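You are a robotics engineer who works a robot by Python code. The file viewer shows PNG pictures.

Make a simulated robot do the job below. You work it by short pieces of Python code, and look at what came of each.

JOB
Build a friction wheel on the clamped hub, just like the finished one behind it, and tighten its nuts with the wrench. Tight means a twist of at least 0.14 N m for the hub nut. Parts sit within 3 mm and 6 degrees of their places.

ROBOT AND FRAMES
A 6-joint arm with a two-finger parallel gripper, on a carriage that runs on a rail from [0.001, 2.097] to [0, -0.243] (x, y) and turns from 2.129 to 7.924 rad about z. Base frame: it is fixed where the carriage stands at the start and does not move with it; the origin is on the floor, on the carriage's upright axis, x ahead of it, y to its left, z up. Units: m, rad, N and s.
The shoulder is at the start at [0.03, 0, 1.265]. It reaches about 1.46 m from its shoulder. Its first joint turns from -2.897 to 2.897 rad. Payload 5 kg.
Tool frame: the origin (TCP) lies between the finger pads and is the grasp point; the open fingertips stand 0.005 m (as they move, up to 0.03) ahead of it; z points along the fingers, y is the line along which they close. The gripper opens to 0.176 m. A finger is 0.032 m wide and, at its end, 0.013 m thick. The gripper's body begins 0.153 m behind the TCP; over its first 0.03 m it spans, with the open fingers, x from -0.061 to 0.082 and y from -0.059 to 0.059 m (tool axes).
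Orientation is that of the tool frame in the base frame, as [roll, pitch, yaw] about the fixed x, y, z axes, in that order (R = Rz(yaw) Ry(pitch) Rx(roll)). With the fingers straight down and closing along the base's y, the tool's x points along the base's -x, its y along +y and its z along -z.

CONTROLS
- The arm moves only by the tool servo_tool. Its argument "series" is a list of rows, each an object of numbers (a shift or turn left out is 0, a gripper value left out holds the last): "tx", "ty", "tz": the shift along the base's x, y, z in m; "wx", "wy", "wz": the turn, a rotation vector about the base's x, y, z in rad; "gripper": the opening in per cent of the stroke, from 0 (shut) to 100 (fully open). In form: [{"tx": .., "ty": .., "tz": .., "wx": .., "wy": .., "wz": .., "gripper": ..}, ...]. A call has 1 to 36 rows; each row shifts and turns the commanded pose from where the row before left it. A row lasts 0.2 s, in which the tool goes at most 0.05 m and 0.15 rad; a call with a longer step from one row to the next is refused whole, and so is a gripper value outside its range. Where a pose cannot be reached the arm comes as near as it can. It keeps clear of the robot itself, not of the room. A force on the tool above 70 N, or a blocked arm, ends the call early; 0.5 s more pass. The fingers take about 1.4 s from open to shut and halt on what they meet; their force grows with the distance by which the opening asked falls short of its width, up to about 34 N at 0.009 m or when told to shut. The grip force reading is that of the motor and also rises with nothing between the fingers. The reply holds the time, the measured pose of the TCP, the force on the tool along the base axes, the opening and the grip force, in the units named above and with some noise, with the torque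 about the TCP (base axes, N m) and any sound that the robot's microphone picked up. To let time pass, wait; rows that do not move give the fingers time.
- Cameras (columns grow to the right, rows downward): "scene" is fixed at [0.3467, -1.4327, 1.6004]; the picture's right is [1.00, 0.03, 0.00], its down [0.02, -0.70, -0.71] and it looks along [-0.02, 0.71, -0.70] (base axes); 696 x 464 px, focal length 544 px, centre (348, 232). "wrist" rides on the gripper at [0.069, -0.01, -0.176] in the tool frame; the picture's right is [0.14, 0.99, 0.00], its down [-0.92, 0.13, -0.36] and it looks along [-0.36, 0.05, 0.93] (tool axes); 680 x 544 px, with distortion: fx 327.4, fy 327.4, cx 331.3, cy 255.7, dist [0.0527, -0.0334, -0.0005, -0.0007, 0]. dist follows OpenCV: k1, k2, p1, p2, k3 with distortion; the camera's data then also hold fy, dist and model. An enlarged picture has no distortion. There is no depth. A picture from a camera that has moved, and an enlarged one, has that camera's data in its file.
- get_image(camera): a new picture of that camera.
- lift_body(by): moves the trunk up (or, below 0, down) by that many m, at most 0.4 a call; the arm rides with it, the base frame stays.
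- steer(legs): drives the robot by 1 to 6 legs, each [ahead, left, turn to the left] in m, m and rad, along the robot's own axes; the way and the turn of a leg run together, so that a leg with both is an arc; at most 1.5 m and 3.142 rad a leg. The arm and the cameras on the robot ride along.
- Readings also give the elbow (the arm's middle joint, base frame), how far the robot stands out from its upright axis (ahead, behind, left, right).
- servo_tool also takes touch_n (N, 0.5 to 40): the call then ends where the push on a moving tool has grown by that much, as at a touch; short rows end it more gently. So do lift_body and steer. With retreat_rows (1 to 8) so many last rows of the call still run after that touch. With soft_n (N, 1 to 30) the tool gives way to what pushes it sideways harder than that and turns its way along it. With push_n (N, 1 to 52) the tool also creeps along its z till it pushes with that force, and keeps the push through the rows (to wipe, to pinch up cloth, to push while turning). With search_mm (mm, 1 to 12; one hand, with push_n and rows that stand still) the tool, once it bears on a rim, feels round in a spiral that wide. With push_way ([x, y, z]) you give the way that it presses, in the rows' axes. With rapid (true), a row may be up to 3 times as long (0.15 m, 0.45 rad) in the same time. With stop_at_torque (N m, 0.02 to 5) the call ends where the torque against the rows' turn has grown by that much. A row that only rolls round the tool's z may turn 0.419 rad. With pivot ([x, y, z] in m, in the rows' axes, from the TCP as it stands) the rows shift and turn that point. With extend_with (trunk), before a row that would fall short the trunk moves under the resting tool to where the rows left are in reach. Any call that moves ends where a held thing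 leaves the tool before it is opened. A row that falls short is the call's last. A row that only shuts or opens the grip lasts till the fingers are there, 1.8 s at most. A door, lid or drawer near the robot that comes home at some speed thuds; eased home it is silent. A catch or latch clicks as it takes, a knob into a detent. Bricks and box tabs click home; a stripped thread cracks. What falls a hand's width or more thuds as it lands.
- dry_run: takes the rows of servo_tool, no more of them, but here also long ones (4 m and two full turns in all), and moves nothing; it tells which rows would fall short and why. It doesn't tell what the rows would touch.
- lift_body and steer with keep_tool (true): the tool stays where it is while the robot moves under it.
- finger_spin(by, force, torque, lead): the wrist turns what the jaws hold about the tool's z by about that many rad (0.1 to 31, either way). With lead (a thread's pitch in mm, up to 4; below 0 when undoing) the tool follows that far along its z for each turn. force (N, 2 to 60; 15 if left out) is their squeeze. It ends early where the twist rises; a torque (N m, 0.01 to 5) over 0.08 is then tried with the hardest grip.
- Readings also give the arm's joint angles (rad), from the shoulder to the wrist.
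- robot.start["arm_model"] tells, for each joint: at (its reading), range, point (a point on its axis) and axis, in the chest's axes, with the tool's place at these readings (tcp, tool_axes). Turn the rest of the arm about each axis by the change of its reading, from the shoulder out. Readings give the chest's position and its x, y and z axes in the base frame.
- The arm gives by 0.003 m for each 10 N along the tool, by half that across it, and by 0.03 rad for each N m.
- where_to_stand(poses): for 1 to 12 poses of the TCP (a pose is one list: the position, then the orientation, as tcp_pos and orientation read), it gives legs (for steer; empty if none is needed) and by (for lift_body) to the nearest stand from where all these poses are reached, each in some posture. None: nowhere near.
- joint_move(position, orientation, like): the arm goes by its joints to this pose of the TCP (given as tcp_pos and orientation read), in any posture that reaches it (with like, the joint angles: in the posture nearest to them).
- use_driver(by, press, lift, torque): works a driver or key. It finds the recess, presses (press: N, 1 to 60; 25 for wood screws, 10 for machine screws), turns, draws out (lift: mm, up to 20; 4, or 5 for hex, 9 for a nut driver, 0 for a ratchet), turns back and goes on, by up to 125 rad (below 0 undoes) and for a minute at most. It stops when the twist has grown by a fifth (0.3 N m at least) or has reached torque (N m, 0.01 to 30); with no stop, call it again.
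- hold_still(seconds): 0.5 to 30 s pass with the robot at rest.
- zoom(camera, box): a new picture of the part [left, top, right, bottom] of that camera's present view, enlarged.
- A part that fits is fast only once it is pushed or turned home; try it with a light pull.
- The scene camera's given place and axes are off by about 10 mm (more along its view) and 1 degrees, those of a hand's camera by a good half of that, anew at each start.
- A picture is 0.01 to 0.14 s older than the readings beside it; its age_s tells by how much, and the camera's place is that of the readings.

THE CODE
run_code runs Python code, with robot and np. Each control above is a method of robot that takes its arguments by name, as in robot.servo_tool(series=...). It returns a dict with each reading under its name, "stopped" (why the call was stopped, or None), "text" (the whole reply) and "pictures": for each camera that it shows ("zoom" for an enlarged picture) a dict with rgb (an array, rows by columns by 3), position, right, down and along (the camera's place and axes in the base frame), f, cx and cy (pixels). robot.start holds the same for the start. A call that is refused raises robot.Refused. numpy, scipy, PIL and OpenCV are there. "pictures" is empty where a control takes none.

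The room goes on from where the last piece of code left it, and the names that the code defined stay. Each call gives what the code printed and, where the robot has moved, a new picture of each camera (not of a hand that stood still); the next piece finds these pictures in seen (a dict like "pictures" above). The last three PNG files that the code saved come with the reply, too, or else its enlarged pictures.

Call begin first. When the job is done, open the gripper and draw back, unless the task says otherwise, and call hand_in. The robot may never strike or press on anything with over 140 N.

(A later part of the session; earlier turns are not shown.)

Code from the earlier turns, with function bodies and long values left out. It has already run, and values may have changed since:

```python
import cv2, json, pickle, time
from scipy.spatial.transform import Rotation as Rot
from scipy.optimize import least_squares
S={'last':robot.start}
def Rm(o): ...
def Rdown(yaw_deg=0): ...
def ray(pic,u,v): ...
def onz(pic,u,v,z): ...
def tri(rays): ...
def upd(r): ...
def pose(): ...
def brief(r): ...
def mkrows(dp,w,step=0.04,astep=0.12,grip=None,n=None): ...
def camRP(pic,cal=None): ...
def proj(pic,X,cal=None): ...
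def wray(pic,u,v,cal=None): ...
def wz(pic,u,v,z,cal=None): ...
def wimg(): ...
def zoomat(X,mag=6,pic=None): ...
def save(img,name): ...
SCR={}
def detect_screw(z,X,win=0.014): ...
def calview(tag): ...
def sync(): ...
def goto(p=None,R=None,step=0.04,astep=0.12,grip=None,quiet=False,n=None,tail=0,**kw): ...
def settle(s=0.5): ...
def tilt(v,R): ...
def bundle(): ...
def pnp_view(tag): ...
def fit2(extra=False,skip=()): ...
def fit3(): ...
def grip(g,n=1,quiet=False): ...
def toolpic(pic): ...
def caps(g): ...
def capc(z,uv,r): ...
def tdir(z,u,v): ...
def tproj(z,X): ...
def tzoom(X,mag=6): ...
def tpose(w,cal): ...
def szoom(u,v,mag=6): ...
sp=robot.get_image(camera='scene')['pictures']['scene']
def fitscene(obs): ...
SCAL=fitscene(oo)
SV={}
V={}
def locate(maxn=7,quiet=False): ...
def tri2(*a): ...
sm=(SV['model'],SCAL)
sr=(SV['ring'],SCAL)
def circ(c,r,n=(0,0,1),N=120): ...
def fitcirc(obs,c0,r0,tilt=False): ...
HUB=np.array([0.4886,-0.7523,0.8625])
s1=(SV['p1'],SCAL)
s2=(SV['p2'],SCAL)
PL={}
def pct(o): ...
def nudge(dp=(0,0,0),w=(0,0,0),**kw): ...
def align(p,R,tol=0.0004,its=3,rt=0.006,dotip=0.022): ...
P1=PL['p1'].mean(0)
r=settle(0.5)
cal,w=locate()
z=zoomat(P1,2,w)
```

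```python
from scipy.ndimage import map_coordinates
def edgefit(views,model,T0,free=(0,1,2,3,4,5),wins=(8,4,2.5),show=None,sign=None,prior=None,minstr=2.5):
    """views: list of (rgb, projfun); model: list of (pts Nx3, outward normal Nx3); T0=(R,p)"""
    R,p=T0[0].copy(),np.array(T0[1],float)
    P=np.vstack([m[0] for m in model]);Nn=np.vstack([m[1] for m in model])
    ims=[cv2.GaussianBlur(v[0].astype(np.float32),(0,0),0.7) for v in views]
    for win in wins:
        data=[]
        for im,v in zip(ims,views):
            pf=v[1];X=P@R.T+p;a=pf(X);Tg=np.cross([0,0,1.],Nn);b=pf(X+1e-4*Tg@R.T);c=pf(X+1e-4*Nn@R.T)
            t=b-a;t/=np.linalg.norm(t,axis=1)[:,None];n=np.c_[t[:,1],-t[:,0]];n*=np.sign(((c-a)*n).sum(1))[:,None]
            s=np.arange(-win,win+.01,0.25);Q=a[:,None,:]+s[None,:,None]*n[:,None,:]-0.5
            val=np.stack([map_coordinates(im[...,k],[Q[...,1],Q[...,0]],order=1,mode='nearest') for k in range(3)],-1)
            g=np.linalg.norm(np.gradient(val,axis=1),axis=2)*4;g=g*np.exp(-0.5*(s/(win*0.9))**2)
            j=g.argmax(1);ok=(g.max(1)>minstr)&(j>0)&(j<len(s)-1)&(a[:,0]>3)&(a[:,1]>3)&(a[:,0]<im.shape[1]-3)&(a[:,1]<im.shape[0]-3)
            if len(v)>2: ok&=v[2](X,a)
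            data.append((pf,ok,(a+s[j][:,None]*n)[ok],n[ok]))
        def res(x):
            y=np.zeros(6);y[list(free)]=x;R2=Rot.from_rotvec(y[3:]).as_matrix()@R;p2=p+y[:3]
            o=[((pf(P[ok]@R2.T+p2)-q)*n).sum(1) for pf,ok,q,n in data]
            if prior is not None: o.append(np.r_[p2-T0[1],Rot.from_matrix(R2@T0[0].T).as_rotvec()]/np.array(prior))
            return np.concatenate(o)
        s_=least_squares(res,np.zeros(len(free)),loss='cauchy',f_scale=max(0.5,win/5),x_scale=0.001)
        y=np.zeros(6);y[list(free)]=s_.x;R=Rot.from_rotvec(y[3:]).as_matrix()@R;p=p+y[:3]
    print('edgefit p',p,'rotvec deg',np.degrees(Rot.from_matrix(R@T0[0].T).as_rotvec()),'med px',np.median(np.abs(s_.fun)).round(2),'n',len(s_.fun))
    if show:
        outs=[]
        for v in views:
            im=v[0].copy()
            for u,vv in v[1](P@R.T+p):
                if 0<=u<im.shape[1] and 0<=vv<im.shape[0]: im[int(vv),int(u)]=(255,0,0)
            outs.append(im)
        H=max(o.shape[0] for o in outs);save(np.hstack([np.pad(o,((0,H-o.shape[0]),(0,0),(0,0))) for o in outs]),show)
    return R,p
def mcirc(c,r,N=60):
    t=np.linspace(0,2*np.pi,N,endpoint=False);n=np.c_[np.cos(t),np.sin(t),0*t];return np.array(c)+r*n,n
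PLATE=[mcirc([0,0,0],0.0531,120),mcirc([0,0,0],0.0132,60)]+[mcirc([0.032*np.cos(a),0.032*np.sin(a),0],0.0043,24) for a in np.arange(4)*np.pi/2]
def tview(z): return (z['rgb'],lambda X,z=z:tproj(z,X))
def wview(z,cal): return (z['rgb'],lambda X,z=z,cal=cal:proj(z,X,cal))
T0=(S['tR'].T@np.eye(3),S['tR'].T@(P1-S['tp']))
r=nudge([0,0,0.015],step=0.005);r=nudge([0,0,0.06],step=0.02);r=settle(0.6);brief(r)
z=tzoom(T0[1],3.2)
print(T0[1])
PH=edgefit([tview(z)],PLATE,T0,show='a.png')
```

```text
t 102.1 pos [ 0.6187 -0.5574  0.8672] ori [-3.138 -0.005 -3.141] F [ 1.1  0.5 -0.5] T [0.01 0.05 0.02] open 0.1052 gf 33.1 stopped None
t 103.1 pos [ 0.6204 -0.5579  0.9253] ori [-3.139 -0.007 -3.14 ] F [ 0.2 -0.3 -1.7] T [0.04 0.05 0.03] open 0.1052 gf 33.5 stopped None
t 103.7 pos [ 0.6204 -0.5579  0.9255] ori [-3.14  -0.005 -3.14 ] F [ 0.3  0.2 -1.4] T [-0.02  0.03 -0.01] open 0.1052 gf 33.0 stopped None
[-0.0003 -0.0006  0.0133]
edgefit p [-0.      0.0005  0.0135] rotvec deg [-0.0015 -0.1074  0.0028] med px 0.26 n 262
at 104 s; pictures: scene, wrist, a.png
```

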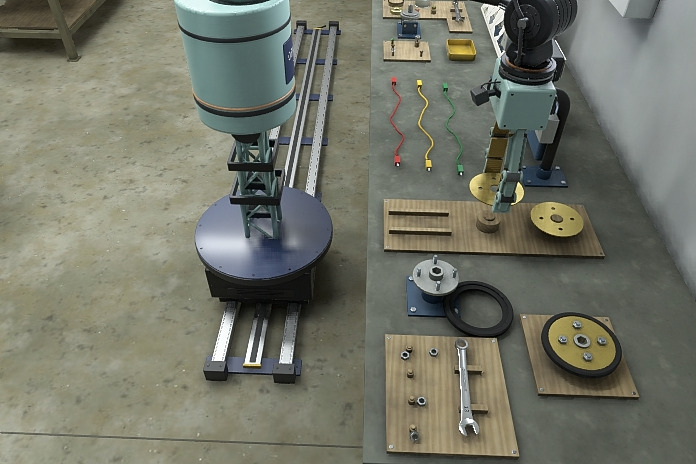

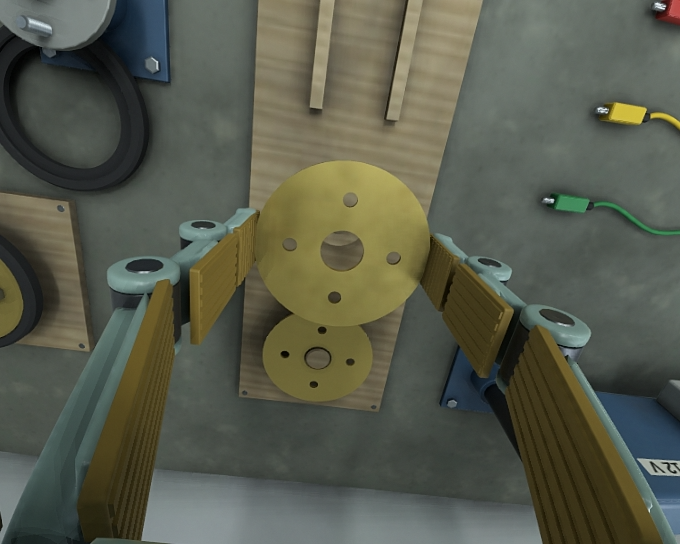

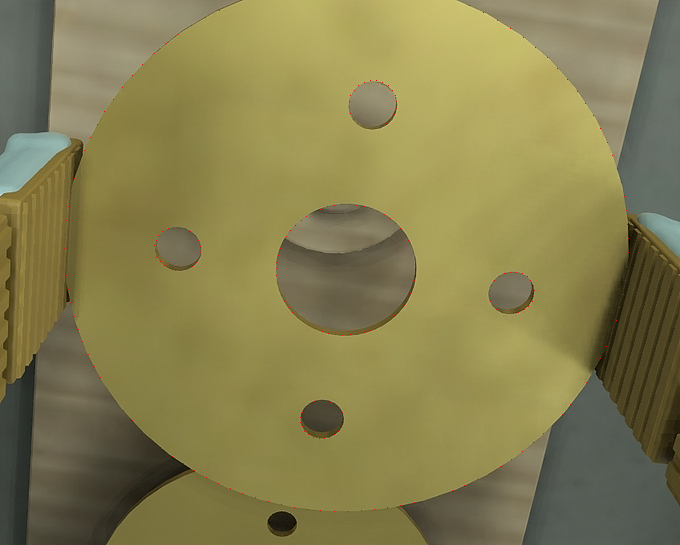

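```python
def tool_for(Th,pw,Rw=np.eye(3)):
    R=Rw@Th[0].T;return np.array(pw)-R@Th[1],R
p,R=tool_for(PH,[HUB[0],HUB[1],0.8875]);print(p,R)
goto([p[0],p[1],0.93],R,step=0.03)
goto(p,R,step=0.015)
cal,w=align(p,R,dotip=0.0135,tol=0.0003,its=4)
z=tzoom(PH[1],3.2);save(z['rgb'],'a.png');save(szoom(438,268,6)['rgb'],'b.png')
```

```text
[ 0.4886 -0.7527  0.901 ] [[-1.     -0.0013 -0.0034]
 [-0.0013  1.     -0.0037]
 [ 0.0034 -0.0037 -1.    ]]
t 105.8 pos [ 0.489  -0.7525  0.9286] ori [-3.136 -0.003 -3.141] F [-0.5 -0.8 -1.3] T [-0.12  0.    0.  ] open 0.1052 gf 33.1 stopped None
t 106.7 pos [ 0.4897 -0.7534  0.9004] ori [-3.138 -0.005 -3.141] F [-0.4  1.  -1.9] T [-0.04 -0.03 -0.02] open 0.1052 gf 33.7 stopped None
locate ['b2', 'a2', 'c1', 'b4', 'c3', 'c4'] max 0.014 true [ 0.489  -0.7528  0.9016] true-read [-0.7536  0.6944  1.0298] true-cmd [ 0.4371 -0.062   0.6185] rot-cmd [ 0.4718  0.9953 -0.4689]
locate ['b2', 'a2', 'c1', 'b4', 'c3', 'c4'] max 0.016 true [ 0.4891 -0.7528  0.9011] true-read [-0.7382  0.662   1.0282] true-cmd [ 0.8761 -0.15    0.7354] rot-cmd [ 0.5147  0.9679 -0.4522]
locate ['b2', 'a2', 'c1', 'b4', 'c3', 'c4'] max 0.009 true [ 0.4891 -0.7528  0.9011] true-read [-0.7432  0.6767  1.1073] true-cmd [ 1.3105 -0.2226  0.8315] rot-cmd [ 0.5133  0.9503 -0.4568]
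locate ['b2', 'a2', 'c1', 'b4', 'c3', 'c4'] max 0.029 true [ 0.4881 -0.7519  0.9006] true-read [-0.3279 -0.0878  1.1762] true-cmd [0.7605 0.6402 0.3965] rot-cmd [ 0.512   0.9603 -0.4266]
locate ['b2', 'a2', 'c1', 'b4', 'c3', 'c4'] max 0.029 true [ 0.4892 -0.753   0.9015] true-read [-0.0686 -0.5562  1.5027] true-cmd [1.3696 0.4345 0.888 ] rot-cmd [ 0.5414  1.0606 -0.3072]
left tip err mm [-0.6078  0.2053 -0.4915] rot mrad [-0.5414 -1.0606  0.3072]
at 112 s; pictures: scene, wrist, a.png, b.png
```

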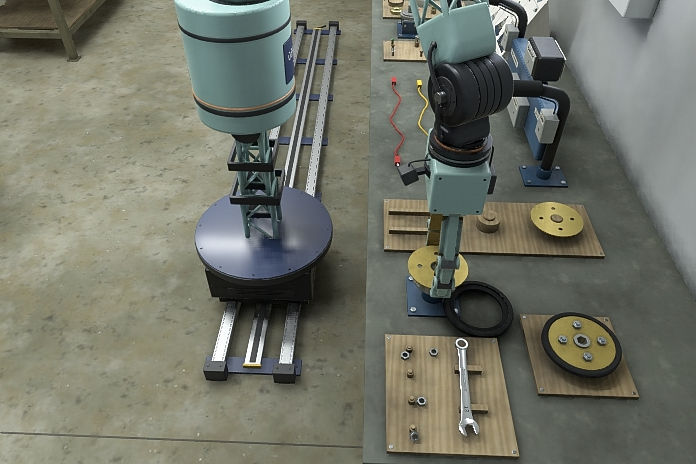

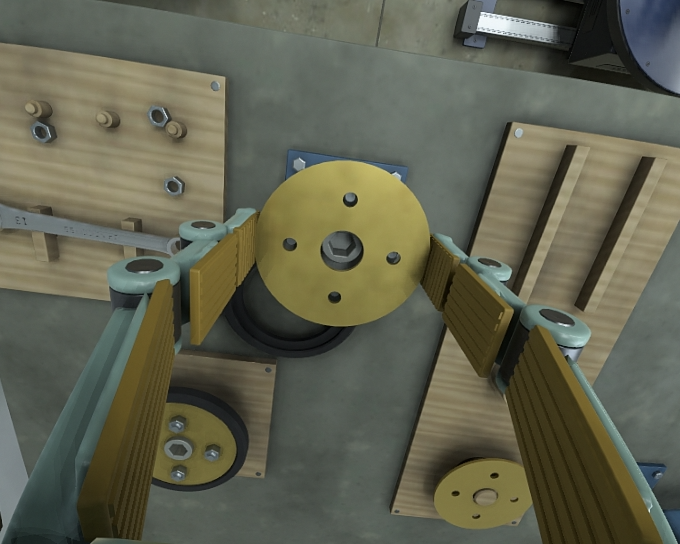

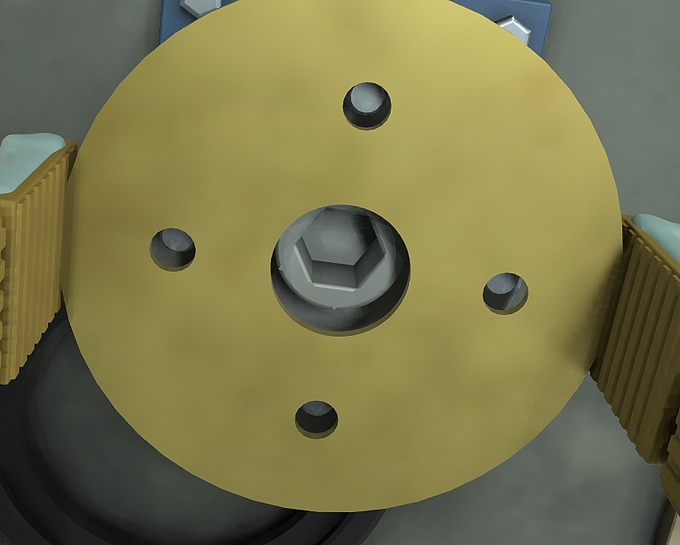

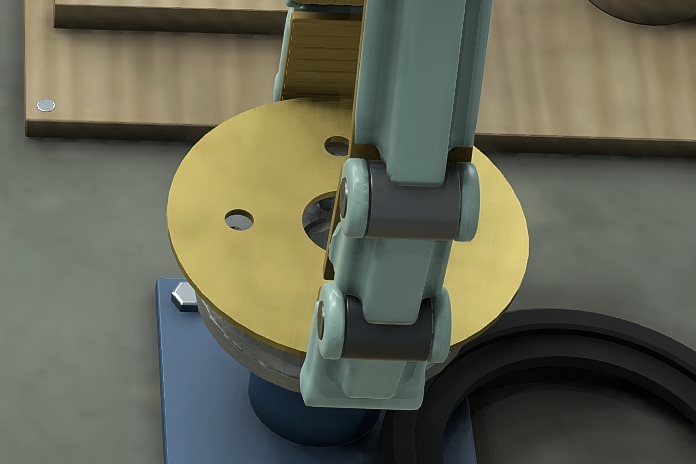

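```python
r=nudge([-0.0003,0,-0.010],step=0.001,touch_n=4)
r=settle(0.6);brief(r);cal,w=locate()
z=tzoom(PH[1],3.2);edgefit([tview(z)],PLATE,PH);save(z['rgb'],'a.png')
```

```text
t 114.6 pos [ 0.4889 -0.754   0.8904] ori [-3.14  -0.006 -3.139] F [ 0.3  0.3 -3.1] T [-0.05 -0.02  0.04] open 0.1052 gf 34.2 stopped None
t 115.2 pos [ 0.4888 -0.7542  0.8907] ori [-3.14  -0.006 -3.139] F [-0.7 -0.6 -1.8] T [-0.01  0.    0.  ] open 0.1052 gf 33.5 stopped None
locate ['b2', 'a2', 'c1', 'b4', 'c3'] max 0.004 true [ 0.4886 -0.7533  0.8916] true-read [-0.2178  0.9163  0.9448] true-cmd [1.0204 0.107  1.0301] rot-cmd [ 0.6216  1.0145 -0.4598]
edgefit p [-0.      0.0005  0.0133] rotvec deg [-0.0846  0.1924  0.0129] med px 0.25 n 257
at 115 s; pictures: scene, wrist, a.png
```

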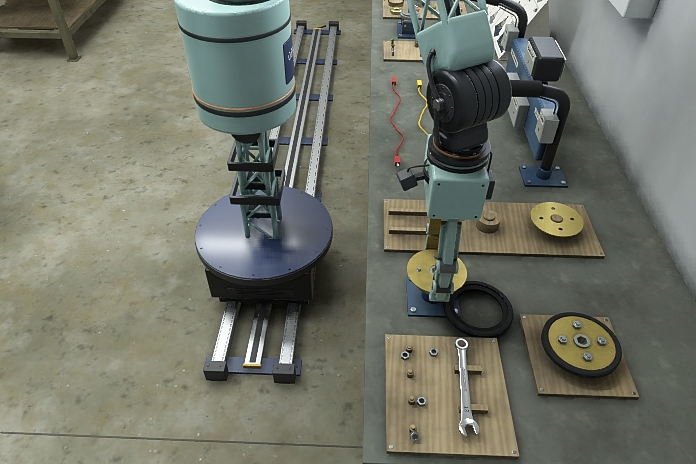

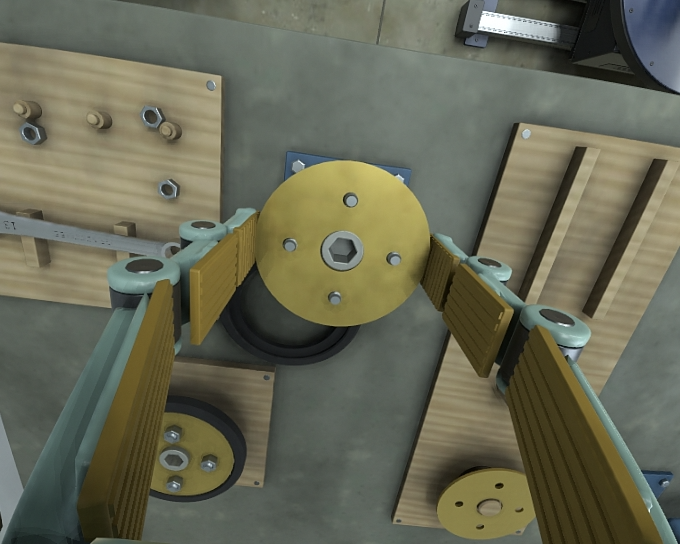

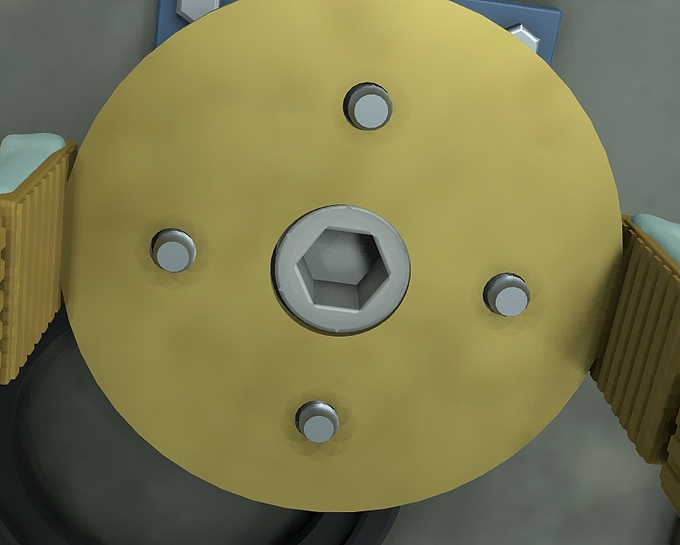

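```python
r=nudge([0,0.0004,-0.017],step=0.001,touch_n=4)
r=settle(0.6);brief(r);cal,w=locate()
z=tzoom(PH[1],3.2);T=edgefit([tview(z)],PLATE,PH);save(z['rgb'],'a.png')
print('plate top',S['tp']+S['tR']@T[1])
```

```text
t 119.1 pos [ 0.4895 -0.7532  0.877 ] ori [-3.138 -0.006 -3.139] F [ 0.9 -1.1 -0.4] T [ 0.02 -0.01  0.  ] open 0.1052 gf 33.8 stopped stopped in row 17: the force on the tool changed by as much as was asked; the commanded pose now lies on the row's line, as far along as the tool got
t 119.7 pos [ 0.4895 -0.7532  0.877 ] ori [-3.138 -0.006 -3.141] F [0.7 0.3 1.4] T [-0.02 -0.17 -0.01] open 0.1052 gf 33.5 stopped None
locate ['b2', 'a2', 'c1', 'b4'] max 0.012 true [ 0.4889 -0.7532  0.8788] true-read [-0.5913  0.0028  1.7638] true-cmd [-0.5913  0.0028  1.7638] rot-cmd [ 0.6833 -1.9003 -2.052 ]
edgefit p [-0.      0.0005  0.0135] rotvec deg [-0.0203 -0.082   0.0692] med px 0.26 n 240
plate top [ 0.4889 -0.7528  0.8653]
at 120 s; pictures: scene, wrist, a.png
```

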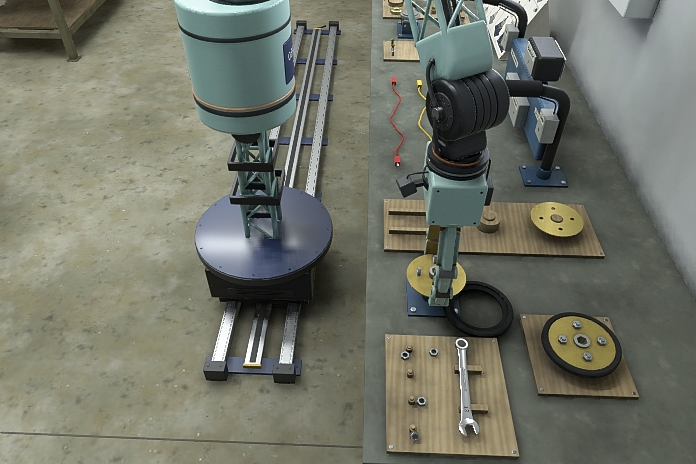

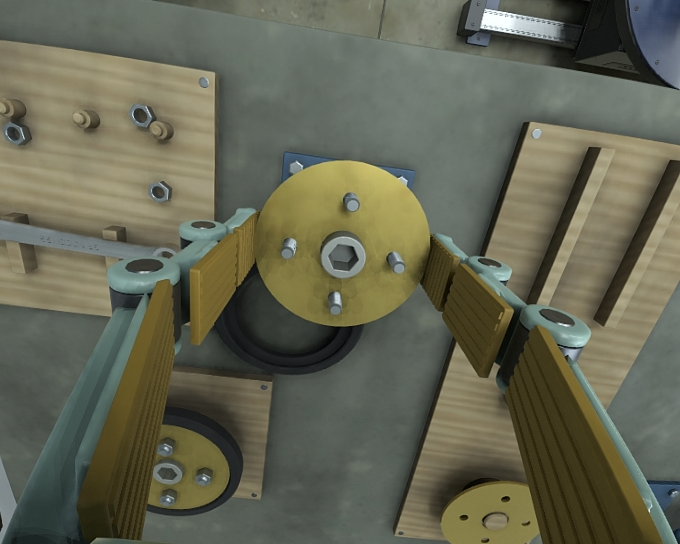

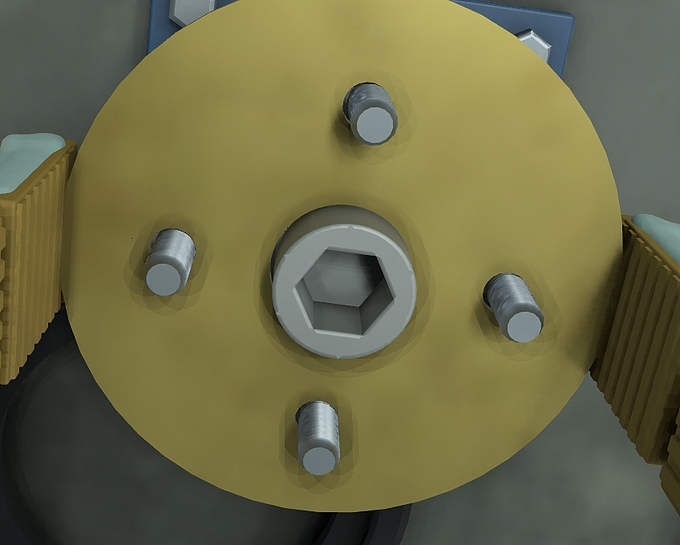

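```python
def goto(p=None,R=None,step=0.04,astep=0.12,grip=None,quiet=False,n=None,tail=0,**kw):
    p0,R0=S['cp'].copy(),S['cR'].copy()
    p=p0 if p is None else np.array(p,float); R=R0 if R is None else R
    w=Rot.from_matrix(R@R0.T).as_rotvec();dp=p-p0
    m0=pose()[0]
    rows=mkrows(dp,w,step,astep,grip,n)+[{'tx':0.0}]*tail
    for i in range(0,len(rows),36):
        r=upd(robot.servo_tool(series=rows[i:i+36],**kw))
        if r['stopped']: break
    if any(k in kw for k in ('soft_n','push_n')): sync()
    elif r['stopped']:
        if "row's line" in r['stopped'] and np.linalg.norm(dp)>1e-4 and np.linalg.norm(w)<0.02:
            f=(pose()[0]-p0)@dp/(dp@dp);S['cp']=p0+f*dp;S['cR']=Rot.from_rotvec(w*f).as_matrix()@R0
        else: sync()
    else: S['cp'],S['cR']=p.copy(),R.copy()
    if not quiet: brief(r)
    return r
S['cR']=R.copy();S['cp']=np.array([0.4876,-0.7530,0.877])
r=grip(pct(0.125),3)
r=nudge([0,0,0.06],step=0.02)
goto([0.57,-0.785,0.95],Rdown(-150),grip=pct(0.15),quiet=True);settle(1.0)
cal,w=locate()
V['ringC']=(zoomat([0.568,-0.784,0.816],2.8,w),cal);save(V['ringC'][0]['rgb'],'a.png')
```

```text
t 120.8 pos [ 0.4895 -0.7532  0.877 ] ori [-3.138 -0.006 -3.141] F [-0.4  0.3  0.6] T [-0.02 -0.01 -0.01] open 0.1247 gf 0.0 stopped None
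t 122.0 pos [ 0.4885 -0.7527  0.9376] ori [-3.136 -0.005 -3.139] F [-0.3  0.3  0.8] T [-0.02 -0.01 -0.03] open 0.1247 gf 0.0 stopped None
locate ['a3', 'a2', 'b2', 'b1', 'a1', 'b3'] max 0.026 true [ 0.5693 -0.7848  0.9519] true-read [-0.6241  0.9379  0.5784] true-cmd [-0.7241  0.2379  1.8784] rot-cmd [0.4955 0.0879 0.198 ]
at 128 s; pictures: scene, wrist, a.png
```

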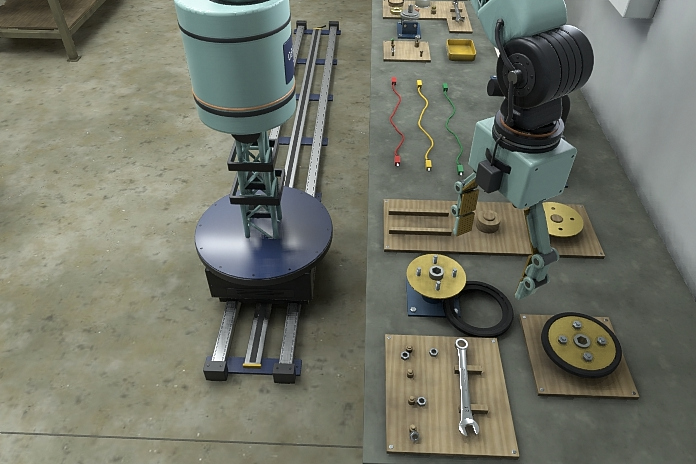

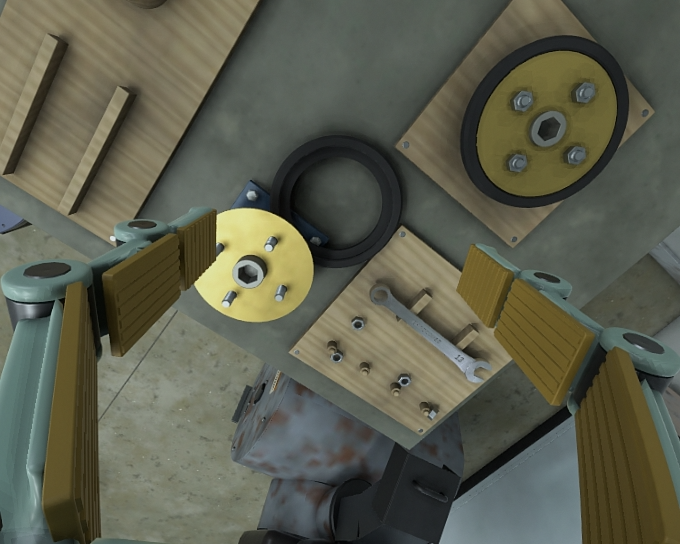

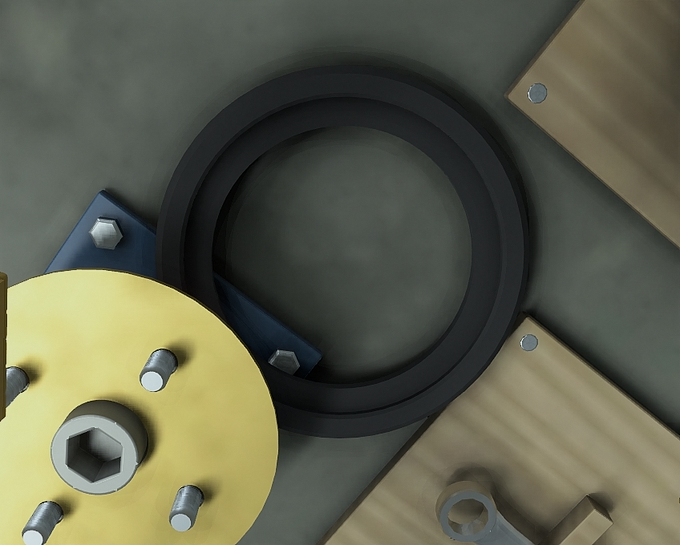

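```python
def bright(im,g=3.0,off=15): return np.clip((cv2.GaussianBlur(im,(0,0),0.6).astype(np.float32)-off)*g,0,255).astype(np.uint8)
save(bright(V['ringC'][0]['rgb']),'a.png');save(bright(SV['ring']['rgb']),'b.png');save(bright(SV['model']['rgb']),'c.png')
```

```text
at 128 s; pictures: a.png, b.png, c.png
```

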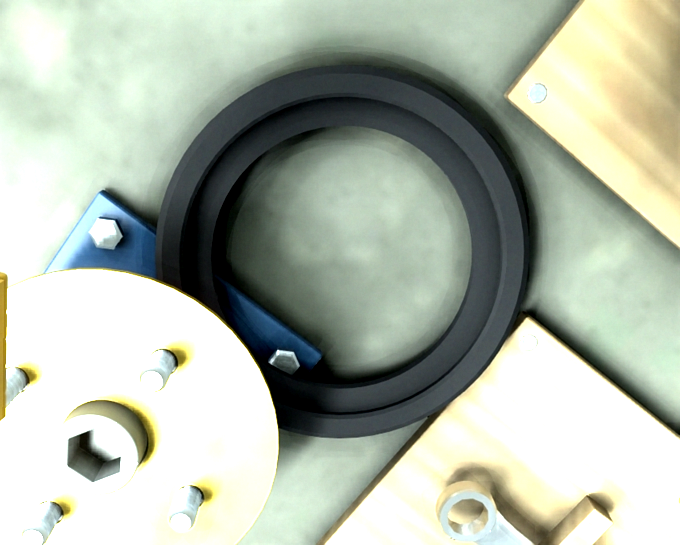

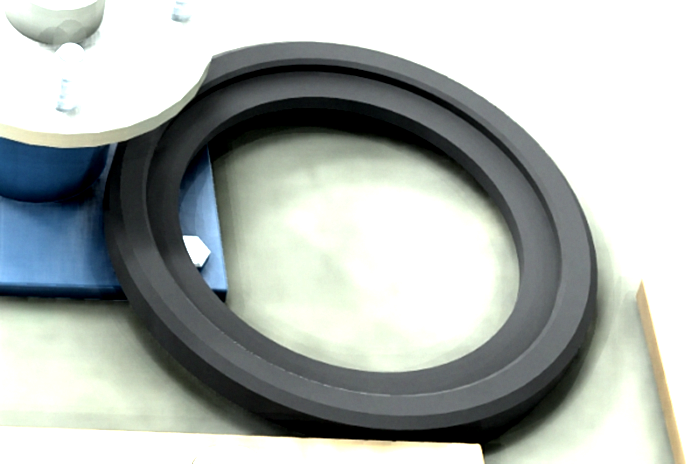

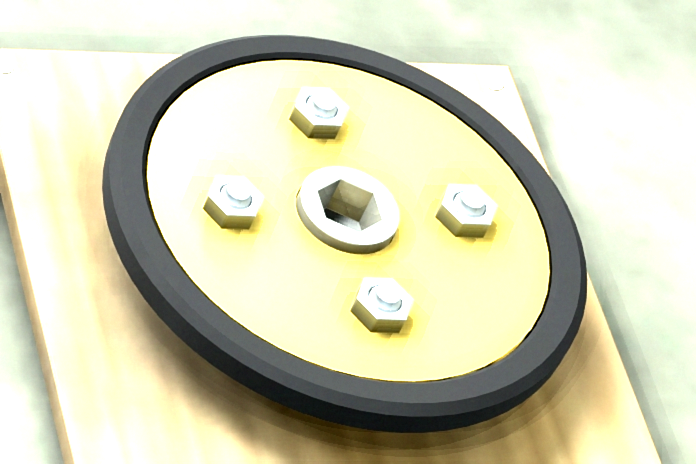

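```python
def z_at_r(v,uv,c,r,near=True):
    p,d=wray(v[0],*uv,v[1]);q=p[:2]-np.array(c[:2]);a=d[:2]@d[:2];b=2*q@d[:2];cc=q@q-r*r;D=np.sqrt(b*b-4*a*cc)
    t=(-b-D)/(2*a) if near else (-b+D)/(2*a);return p[2]+t*d[2]
MC=[0.7228,-0.8723]
fitcirc([(V['modA'],[(134,243),(544,243)])],[0.7228,-0.8723,0.84],0.06)
for uv in [(134,240),(544,246)]:
    print([np.linalg.norm(wz(V['modA'][0],*uv,z,V['modA'][1])[:2]-MC) for z in (0.838,0.843)])
print('recess far top',z_at_r(sm,(275,52),MC,0.054,False),'near',z_at_r(sm,(410,381),MC,0.054))
for r_ in (0.06,0.0605,0.061): print('top outer',r_,z_at_r(sm,(415,403),MC,r_),z_at_r(sm,(275,35.5),MC,r_,False))
print('band',z_at_r(sm,(415,417),MC,0.0635),z_at_r(sm,(415,432),MC,0.0635))
print('web');a=fitcirc([(V['ringC'],[(345,126),(471,255),(213,255),(433,163),(255,165),(335,388)]),(V['ringA'],[(205,285),(260,178)]),(sr,[(310,97),(390,372),(250,320),(180,200),(500,328)])],[0.568,-0.784,0.815],0.044,True)
print('recess');b=fitcirc([(V['ringC'],[(345,97),(501,255),(181,255),(335,414)]),(V['ringA'],[(168,285),(360,467),(553,285),(300,124)]),(sr,[(147,190),(310,59),(562,250),(400,397),(470,110),(230,335)])],[0.55,-0.79,0.815],0.05,True)
print('table', tri2((V['ringC'],(104,189)),(V['hubA'],(436,480))), tri2((V['ringC'],(321,361)),(V['hubA'],(64,432))))
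```

```text
c [ 0.7227 -0.8722  0.8407] D 0.127 n [0. 0.] rms 0.0
[np.float64(0.06396140415046676), np.float64(0.06293311925067553)]
[np.float64(0.0641634822247441), np.float64(0.06315625410536153)]
recess far top 0.8466151924659128 near 0.8448519259432069
top outer 0.06 0.8438068139599365 0.8464536270416793
top outer 0.0605 0.844597868629622 0.845802075296167
top outer 0.061 0.8453846689825794 0.8451532596645106
band 0.8426571429187816 0.8353804499942991
web
c [ 0.5688 -0.7839  0.8151] D 0.0885 n [ 0.1065 -0.0234] rms 0.29
recess
c [ 0.5691 -0.7834  0.8186] D 0.1079 n [ 0.0742 -0.0365] rms 0.39
table (array([ 0.5369, -0.7044,  0.8049]), array([0.78, 0.78])) (array([ 0.5353, -0.7997,  0.8113]), array([0.42, 0.42]))
at 128 s; pictures: none, as the robot has not moved
```

```python
RING=[mcirc([0,0,-0.0037],0.0442,120),mcirc([0,0,0],0.054,120),mcirc([0,0,0],0.061,120)]
def nR(n):
    n=np.array(n,float);n/=np.linalg.norm(n);a=np.cross([0,0,1],n);s=np.linalg.norm(a)
    return np.eye(3) if s<1e-9 else Rot.from_rotvec(a/s*np.arcsin(s)).as_matrix()
def bv(v): return (bright(v[0]['rgb']),lambda X,v=v:proj(v[0],X,v[1]))
RG=edgefit([bv(V['ringC']),bv(V['ringA']),bv(sr)],RING,(nR([0.09,-0.03,1]),np.array([0.569,-0.7836,0.8186])),free=(0,1,2,3,4),wins=(4,3,2),show='a.png',minstr=1.5)
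print(RG[0][:,2])
goto([0.68,-0.715,0.95],Rdown(-90),grip=pct(0.127),quiet=True)
goto([0.68,-0.715,0.84],quiet=True,step=0.025)
TIP={}
for o in (0.127,0.106,0.013):
    grip(pct(o),3,True)
    r=nudge([0,0,-0.03],step=0.001,touch_n=2.5);r=settle(0.7);brief(r);cal,w=locate();TIP[o]=S['tp'][2]
    goto([0.68,-0.715,0.84],quiet=True,step=0.02)
print(TIP)
```

```text
edgefit p [ 0.5689 -0.7838  0.819 ] rotvec deg [-0.1438 -1.8961 -0.0037] med px 0.74 n 909
[ 0.0566 -0.0274  0.998 ]
t 137.6 pos [ 0.6803 -0.7162  0.8208] ori [ 3.142 -0.002  1.575] F [-0.5 -0.2  0.4] T [ 0.    0.01 -0.01] open 0.1268 gf 0.0 stopped stopped in row 23: the force on the tool changed by as much as was asked; the commanded pose now lies on the row's line, as far along as the tool got
t 138.3 pos [ 0.6803 -0.7162  0.8208] ori [ 3.142 -0.002  1.575] F [ 0.5 -0.3  0.6] T [0.06 0.01 0.  ] open 0.1268 gf 0.7 stopped None
locate ['b2', 'b4', 'a3', 'b1', 'c3'] max 0.035 true [ 0.6792 -0.7157  0.8225] true-read [-1.0922  0.4693  1.69  ] true-cmd [-0.7922 -0.7307  1.69  ] rot-cmd [3.1608 0.0637 3.5191]
t 144.4 pos [ 0.6805 -0.716   0.8255] ori [-3.14  -0.004  1.574] F [0.7 0.3 1.3] T [ 0.01 -0.01  0.03] open 0.1055 gf 0.1 stopped stopped in row 18: the force on the tool changed by as much as was asked; the commanded pose now lies on the row's line, as far along as the tool got
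t 145.2 pos [ 0.6805 -0.7161  0.8255] ori [-3.14  -0.004  1.574] F [ 0.  -0.5  0.5] T [ 0.    0.03 -0.04] open 0.1055 gf 0.0 stopped None
locate ['b2', 'b4', 'a3', 'b1', 'c3'] max 0.017 true [ 0.6795 -0.7156  0.8266] true-read [-1.0133  0.4662  1.1097] true-cmd [-0.5133 -0.6338  1.1097] rot-cmd [2.6532 0.214  3.4403]
t 151.2 pos [ 0.6792 -0.7159  0.8285] ori [-3.14  -0.004  1.574] F [0.1 1.3 1.3] T [-0.01  0.   -0.04] open 0.0129 gf 0.0 stopped stopped in row 15: the force on the tool changed by as much as was asked; the commanded pose now lies on the row's line, as far along as the tool got
t 151.9 pos [ 0.6792 -0.7159  0.8285] ori [-3.14  -0.004  1.574] F [-0.4  0.2 -0.1] T [-0.01  0.   -0.01] open 0.0129 gf 0.1 stopped None
locate ['b1', 'c3'] max 0.001 true [ 0.6796 -0.7157  0.8294] true-read [0.372  0.1527 0.8728] true-cmd [-0.428  -0.7473  0.8728] rot-cmd [3.9563 1.4896 3.8222]
{0.127: np.float64(0.822489957027306), 0.106: np.float64(0.8266096691142767), 0.013: np.float64(0.8293727585122826)}
at 153 s; pictures: scene, wrist
```

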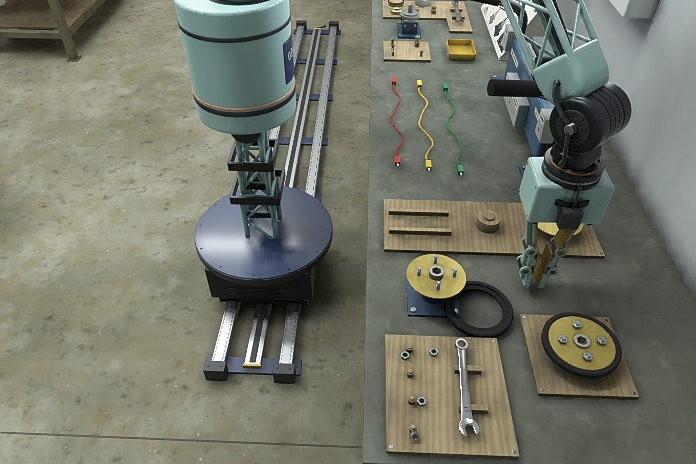

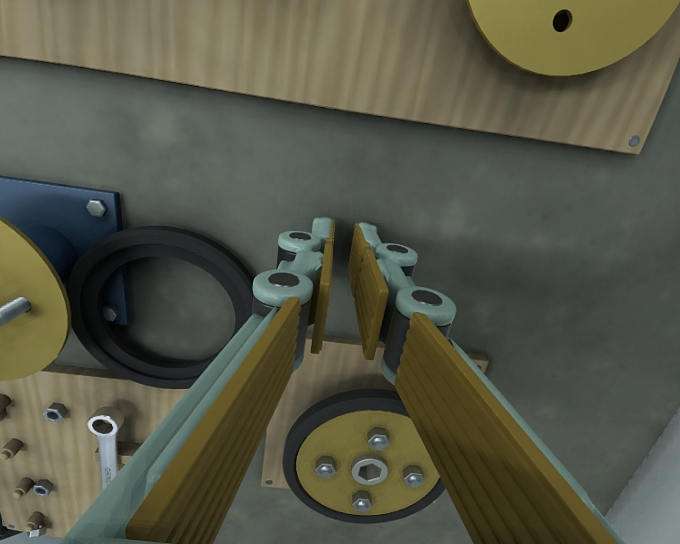

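```python
goto([0.68,-0.715,0.88],quiet=True,step=0.02,grip=pct(0.14));settle(1.0);cal,w=locate()
V['ringD']=(zoomat([0.568,-0.784,0.816],2.6,w),cal)
zs=szoom(394,450,12);save(zs['rgb'],'b.png')
RG=edgefit([bv(V['ringC']),bv(V['ringA']),bv(sr)],RING,RG,free=(0,1,2,3,4),wins=(3,2),show='c.png',minstr=1.5)
save(bright(V['ringD'][0]['rgb'],2.5),'a.png')
print(proj(zs,[SCR['a1']],SCAL))
```

```text
locate ['b2', 'b4', 'a3', 'b1', 'c3'] max 0.018 true [ 0.6786 -0.7153  0.8796] true-read [-1.4689  1.3835  0.309 ] true-cmd [-1.3689 -0.3165 -0.391 ] rot-cmd [4.3547 2.6824 3.6547]
edgefit p [ 0.569  -0.7838  0.8192] rotvec deg [ 0.0521 -0.339  -0.0001] med px 0.76 n 924
[[315.7426 258.0315]]
at 155 s; pictures: scene, wrist, b.png, a.png
```

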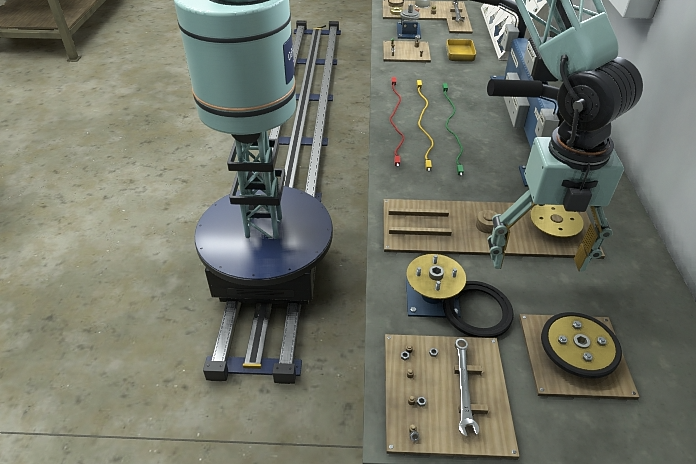

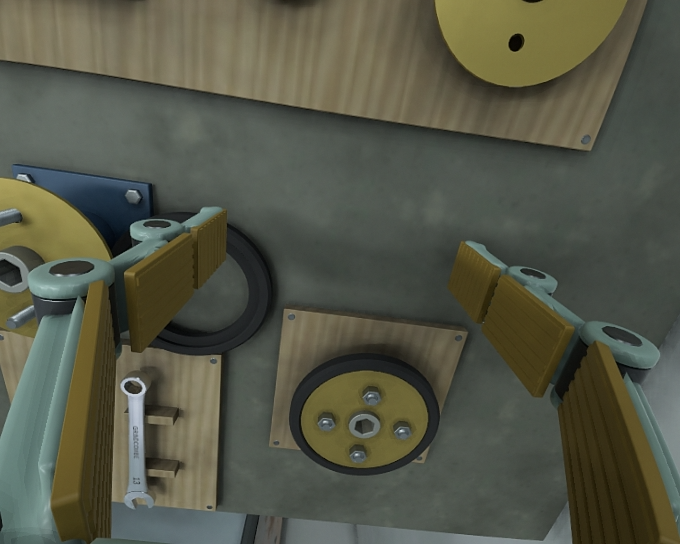

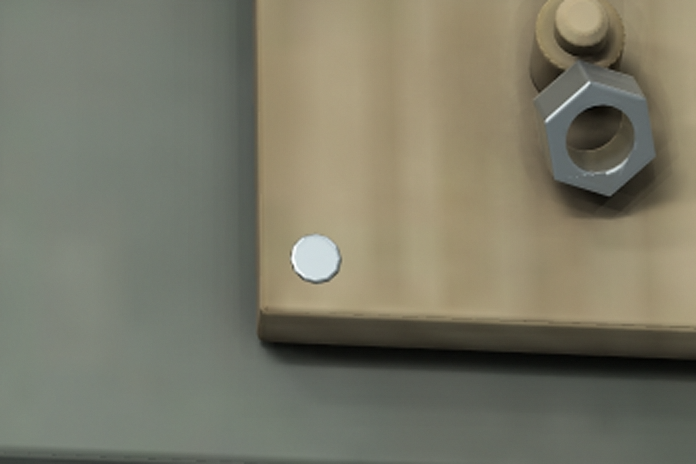

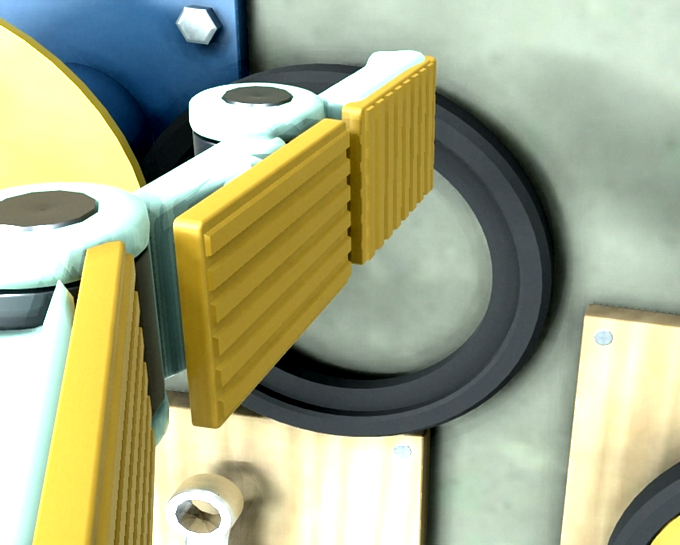

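```python
X=wz(zs,400,316,0.8113,SCAL);p_,d_=wray(zs,399,349,SCAL);print(X,p_+d_*(X[1]-p_[1])/d_[1])
vd=V['ringD']
print('board corner',tri2((vd,(427,434)),((SV['ring'],SCAL),(481,444))))
print('web');a=fitcirc([(vd,[(380,380),(492,265),(310,369)]),(V['ringC'],[(345,126),(471,255),(213,255),(433,163),(255,165),(335,388)]),(V['ringA'],[(205,285),(260,178)]),(sr,[(310,97),(390,372),(250,320),(180,200),(500,328)])],[0.568,-0.784,0.815],0.044,True)
print('recess');b=fitcirc([(vd,[(380,416),(300,403),(518,265)]),(V['ringC'],[(345,97),(501,255),(181,255),(335,414)]),(V['ringA'],[(168,285),(360,467),(553,285),(300,124)]),(sr,[(147,190),(310,59),(562,250),(400,397),(470,110),(230,335)])],[0.55,-0.79,0.815],0.05,True)
def overlay(v,curves,g=None,up=1):
    im=v[0]['rgb'] if g is None else bright(v[0]['rgb'],g)
    im=cv2.resize(im,None,fx=up,fy=up,interpolation=cv2.INTER_CUBIC)
    for C in curves:
        for u,vv in proj(v[0],C,v[1])*up:
            if 0<=u<im.shape[1]-1 and 0<=vv<im.shape[0]-1: im[int(vv),int(u)]=(255,60,0)
    return im
n=np.array([0.08,-0.03,1]);n/=np.linalg.norm(n);c=np.array([0.569,-0.7837,0.8188])
cur=[circ(c-0.0037*n,0.0442,n),circ(c,0.054,n),circ(c,0.061,n),circ(c-0.0026*n,0.0635,n),circ(c-0.010*n,0.0635,n)]
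save(overlay(sr,cur,3,2),'a.png');save(overlay(V['ringC'],cur,3,2),'b.png');save(overlay(vd,cur,3,2),'c.png')
```

```text
[ 0.4156 -1.056   0.8113] [ 0.4161 -1.056   0.8023]
board corner (array([ 0.5938, -0.8467,  0.8104]), array([0.23, 0.23]))
web
c [ 0.569  -0.7835  0.8142] D 0.088 n [ 0.0974 -0.0452] rms 0.73
recess
c [ 0.569  -0.7835  0.8187] D 0.1077 n [ 0.0624 -0.036 ] rms 0.51
at 155 s; pictures: a.png, b.png, c.png
```

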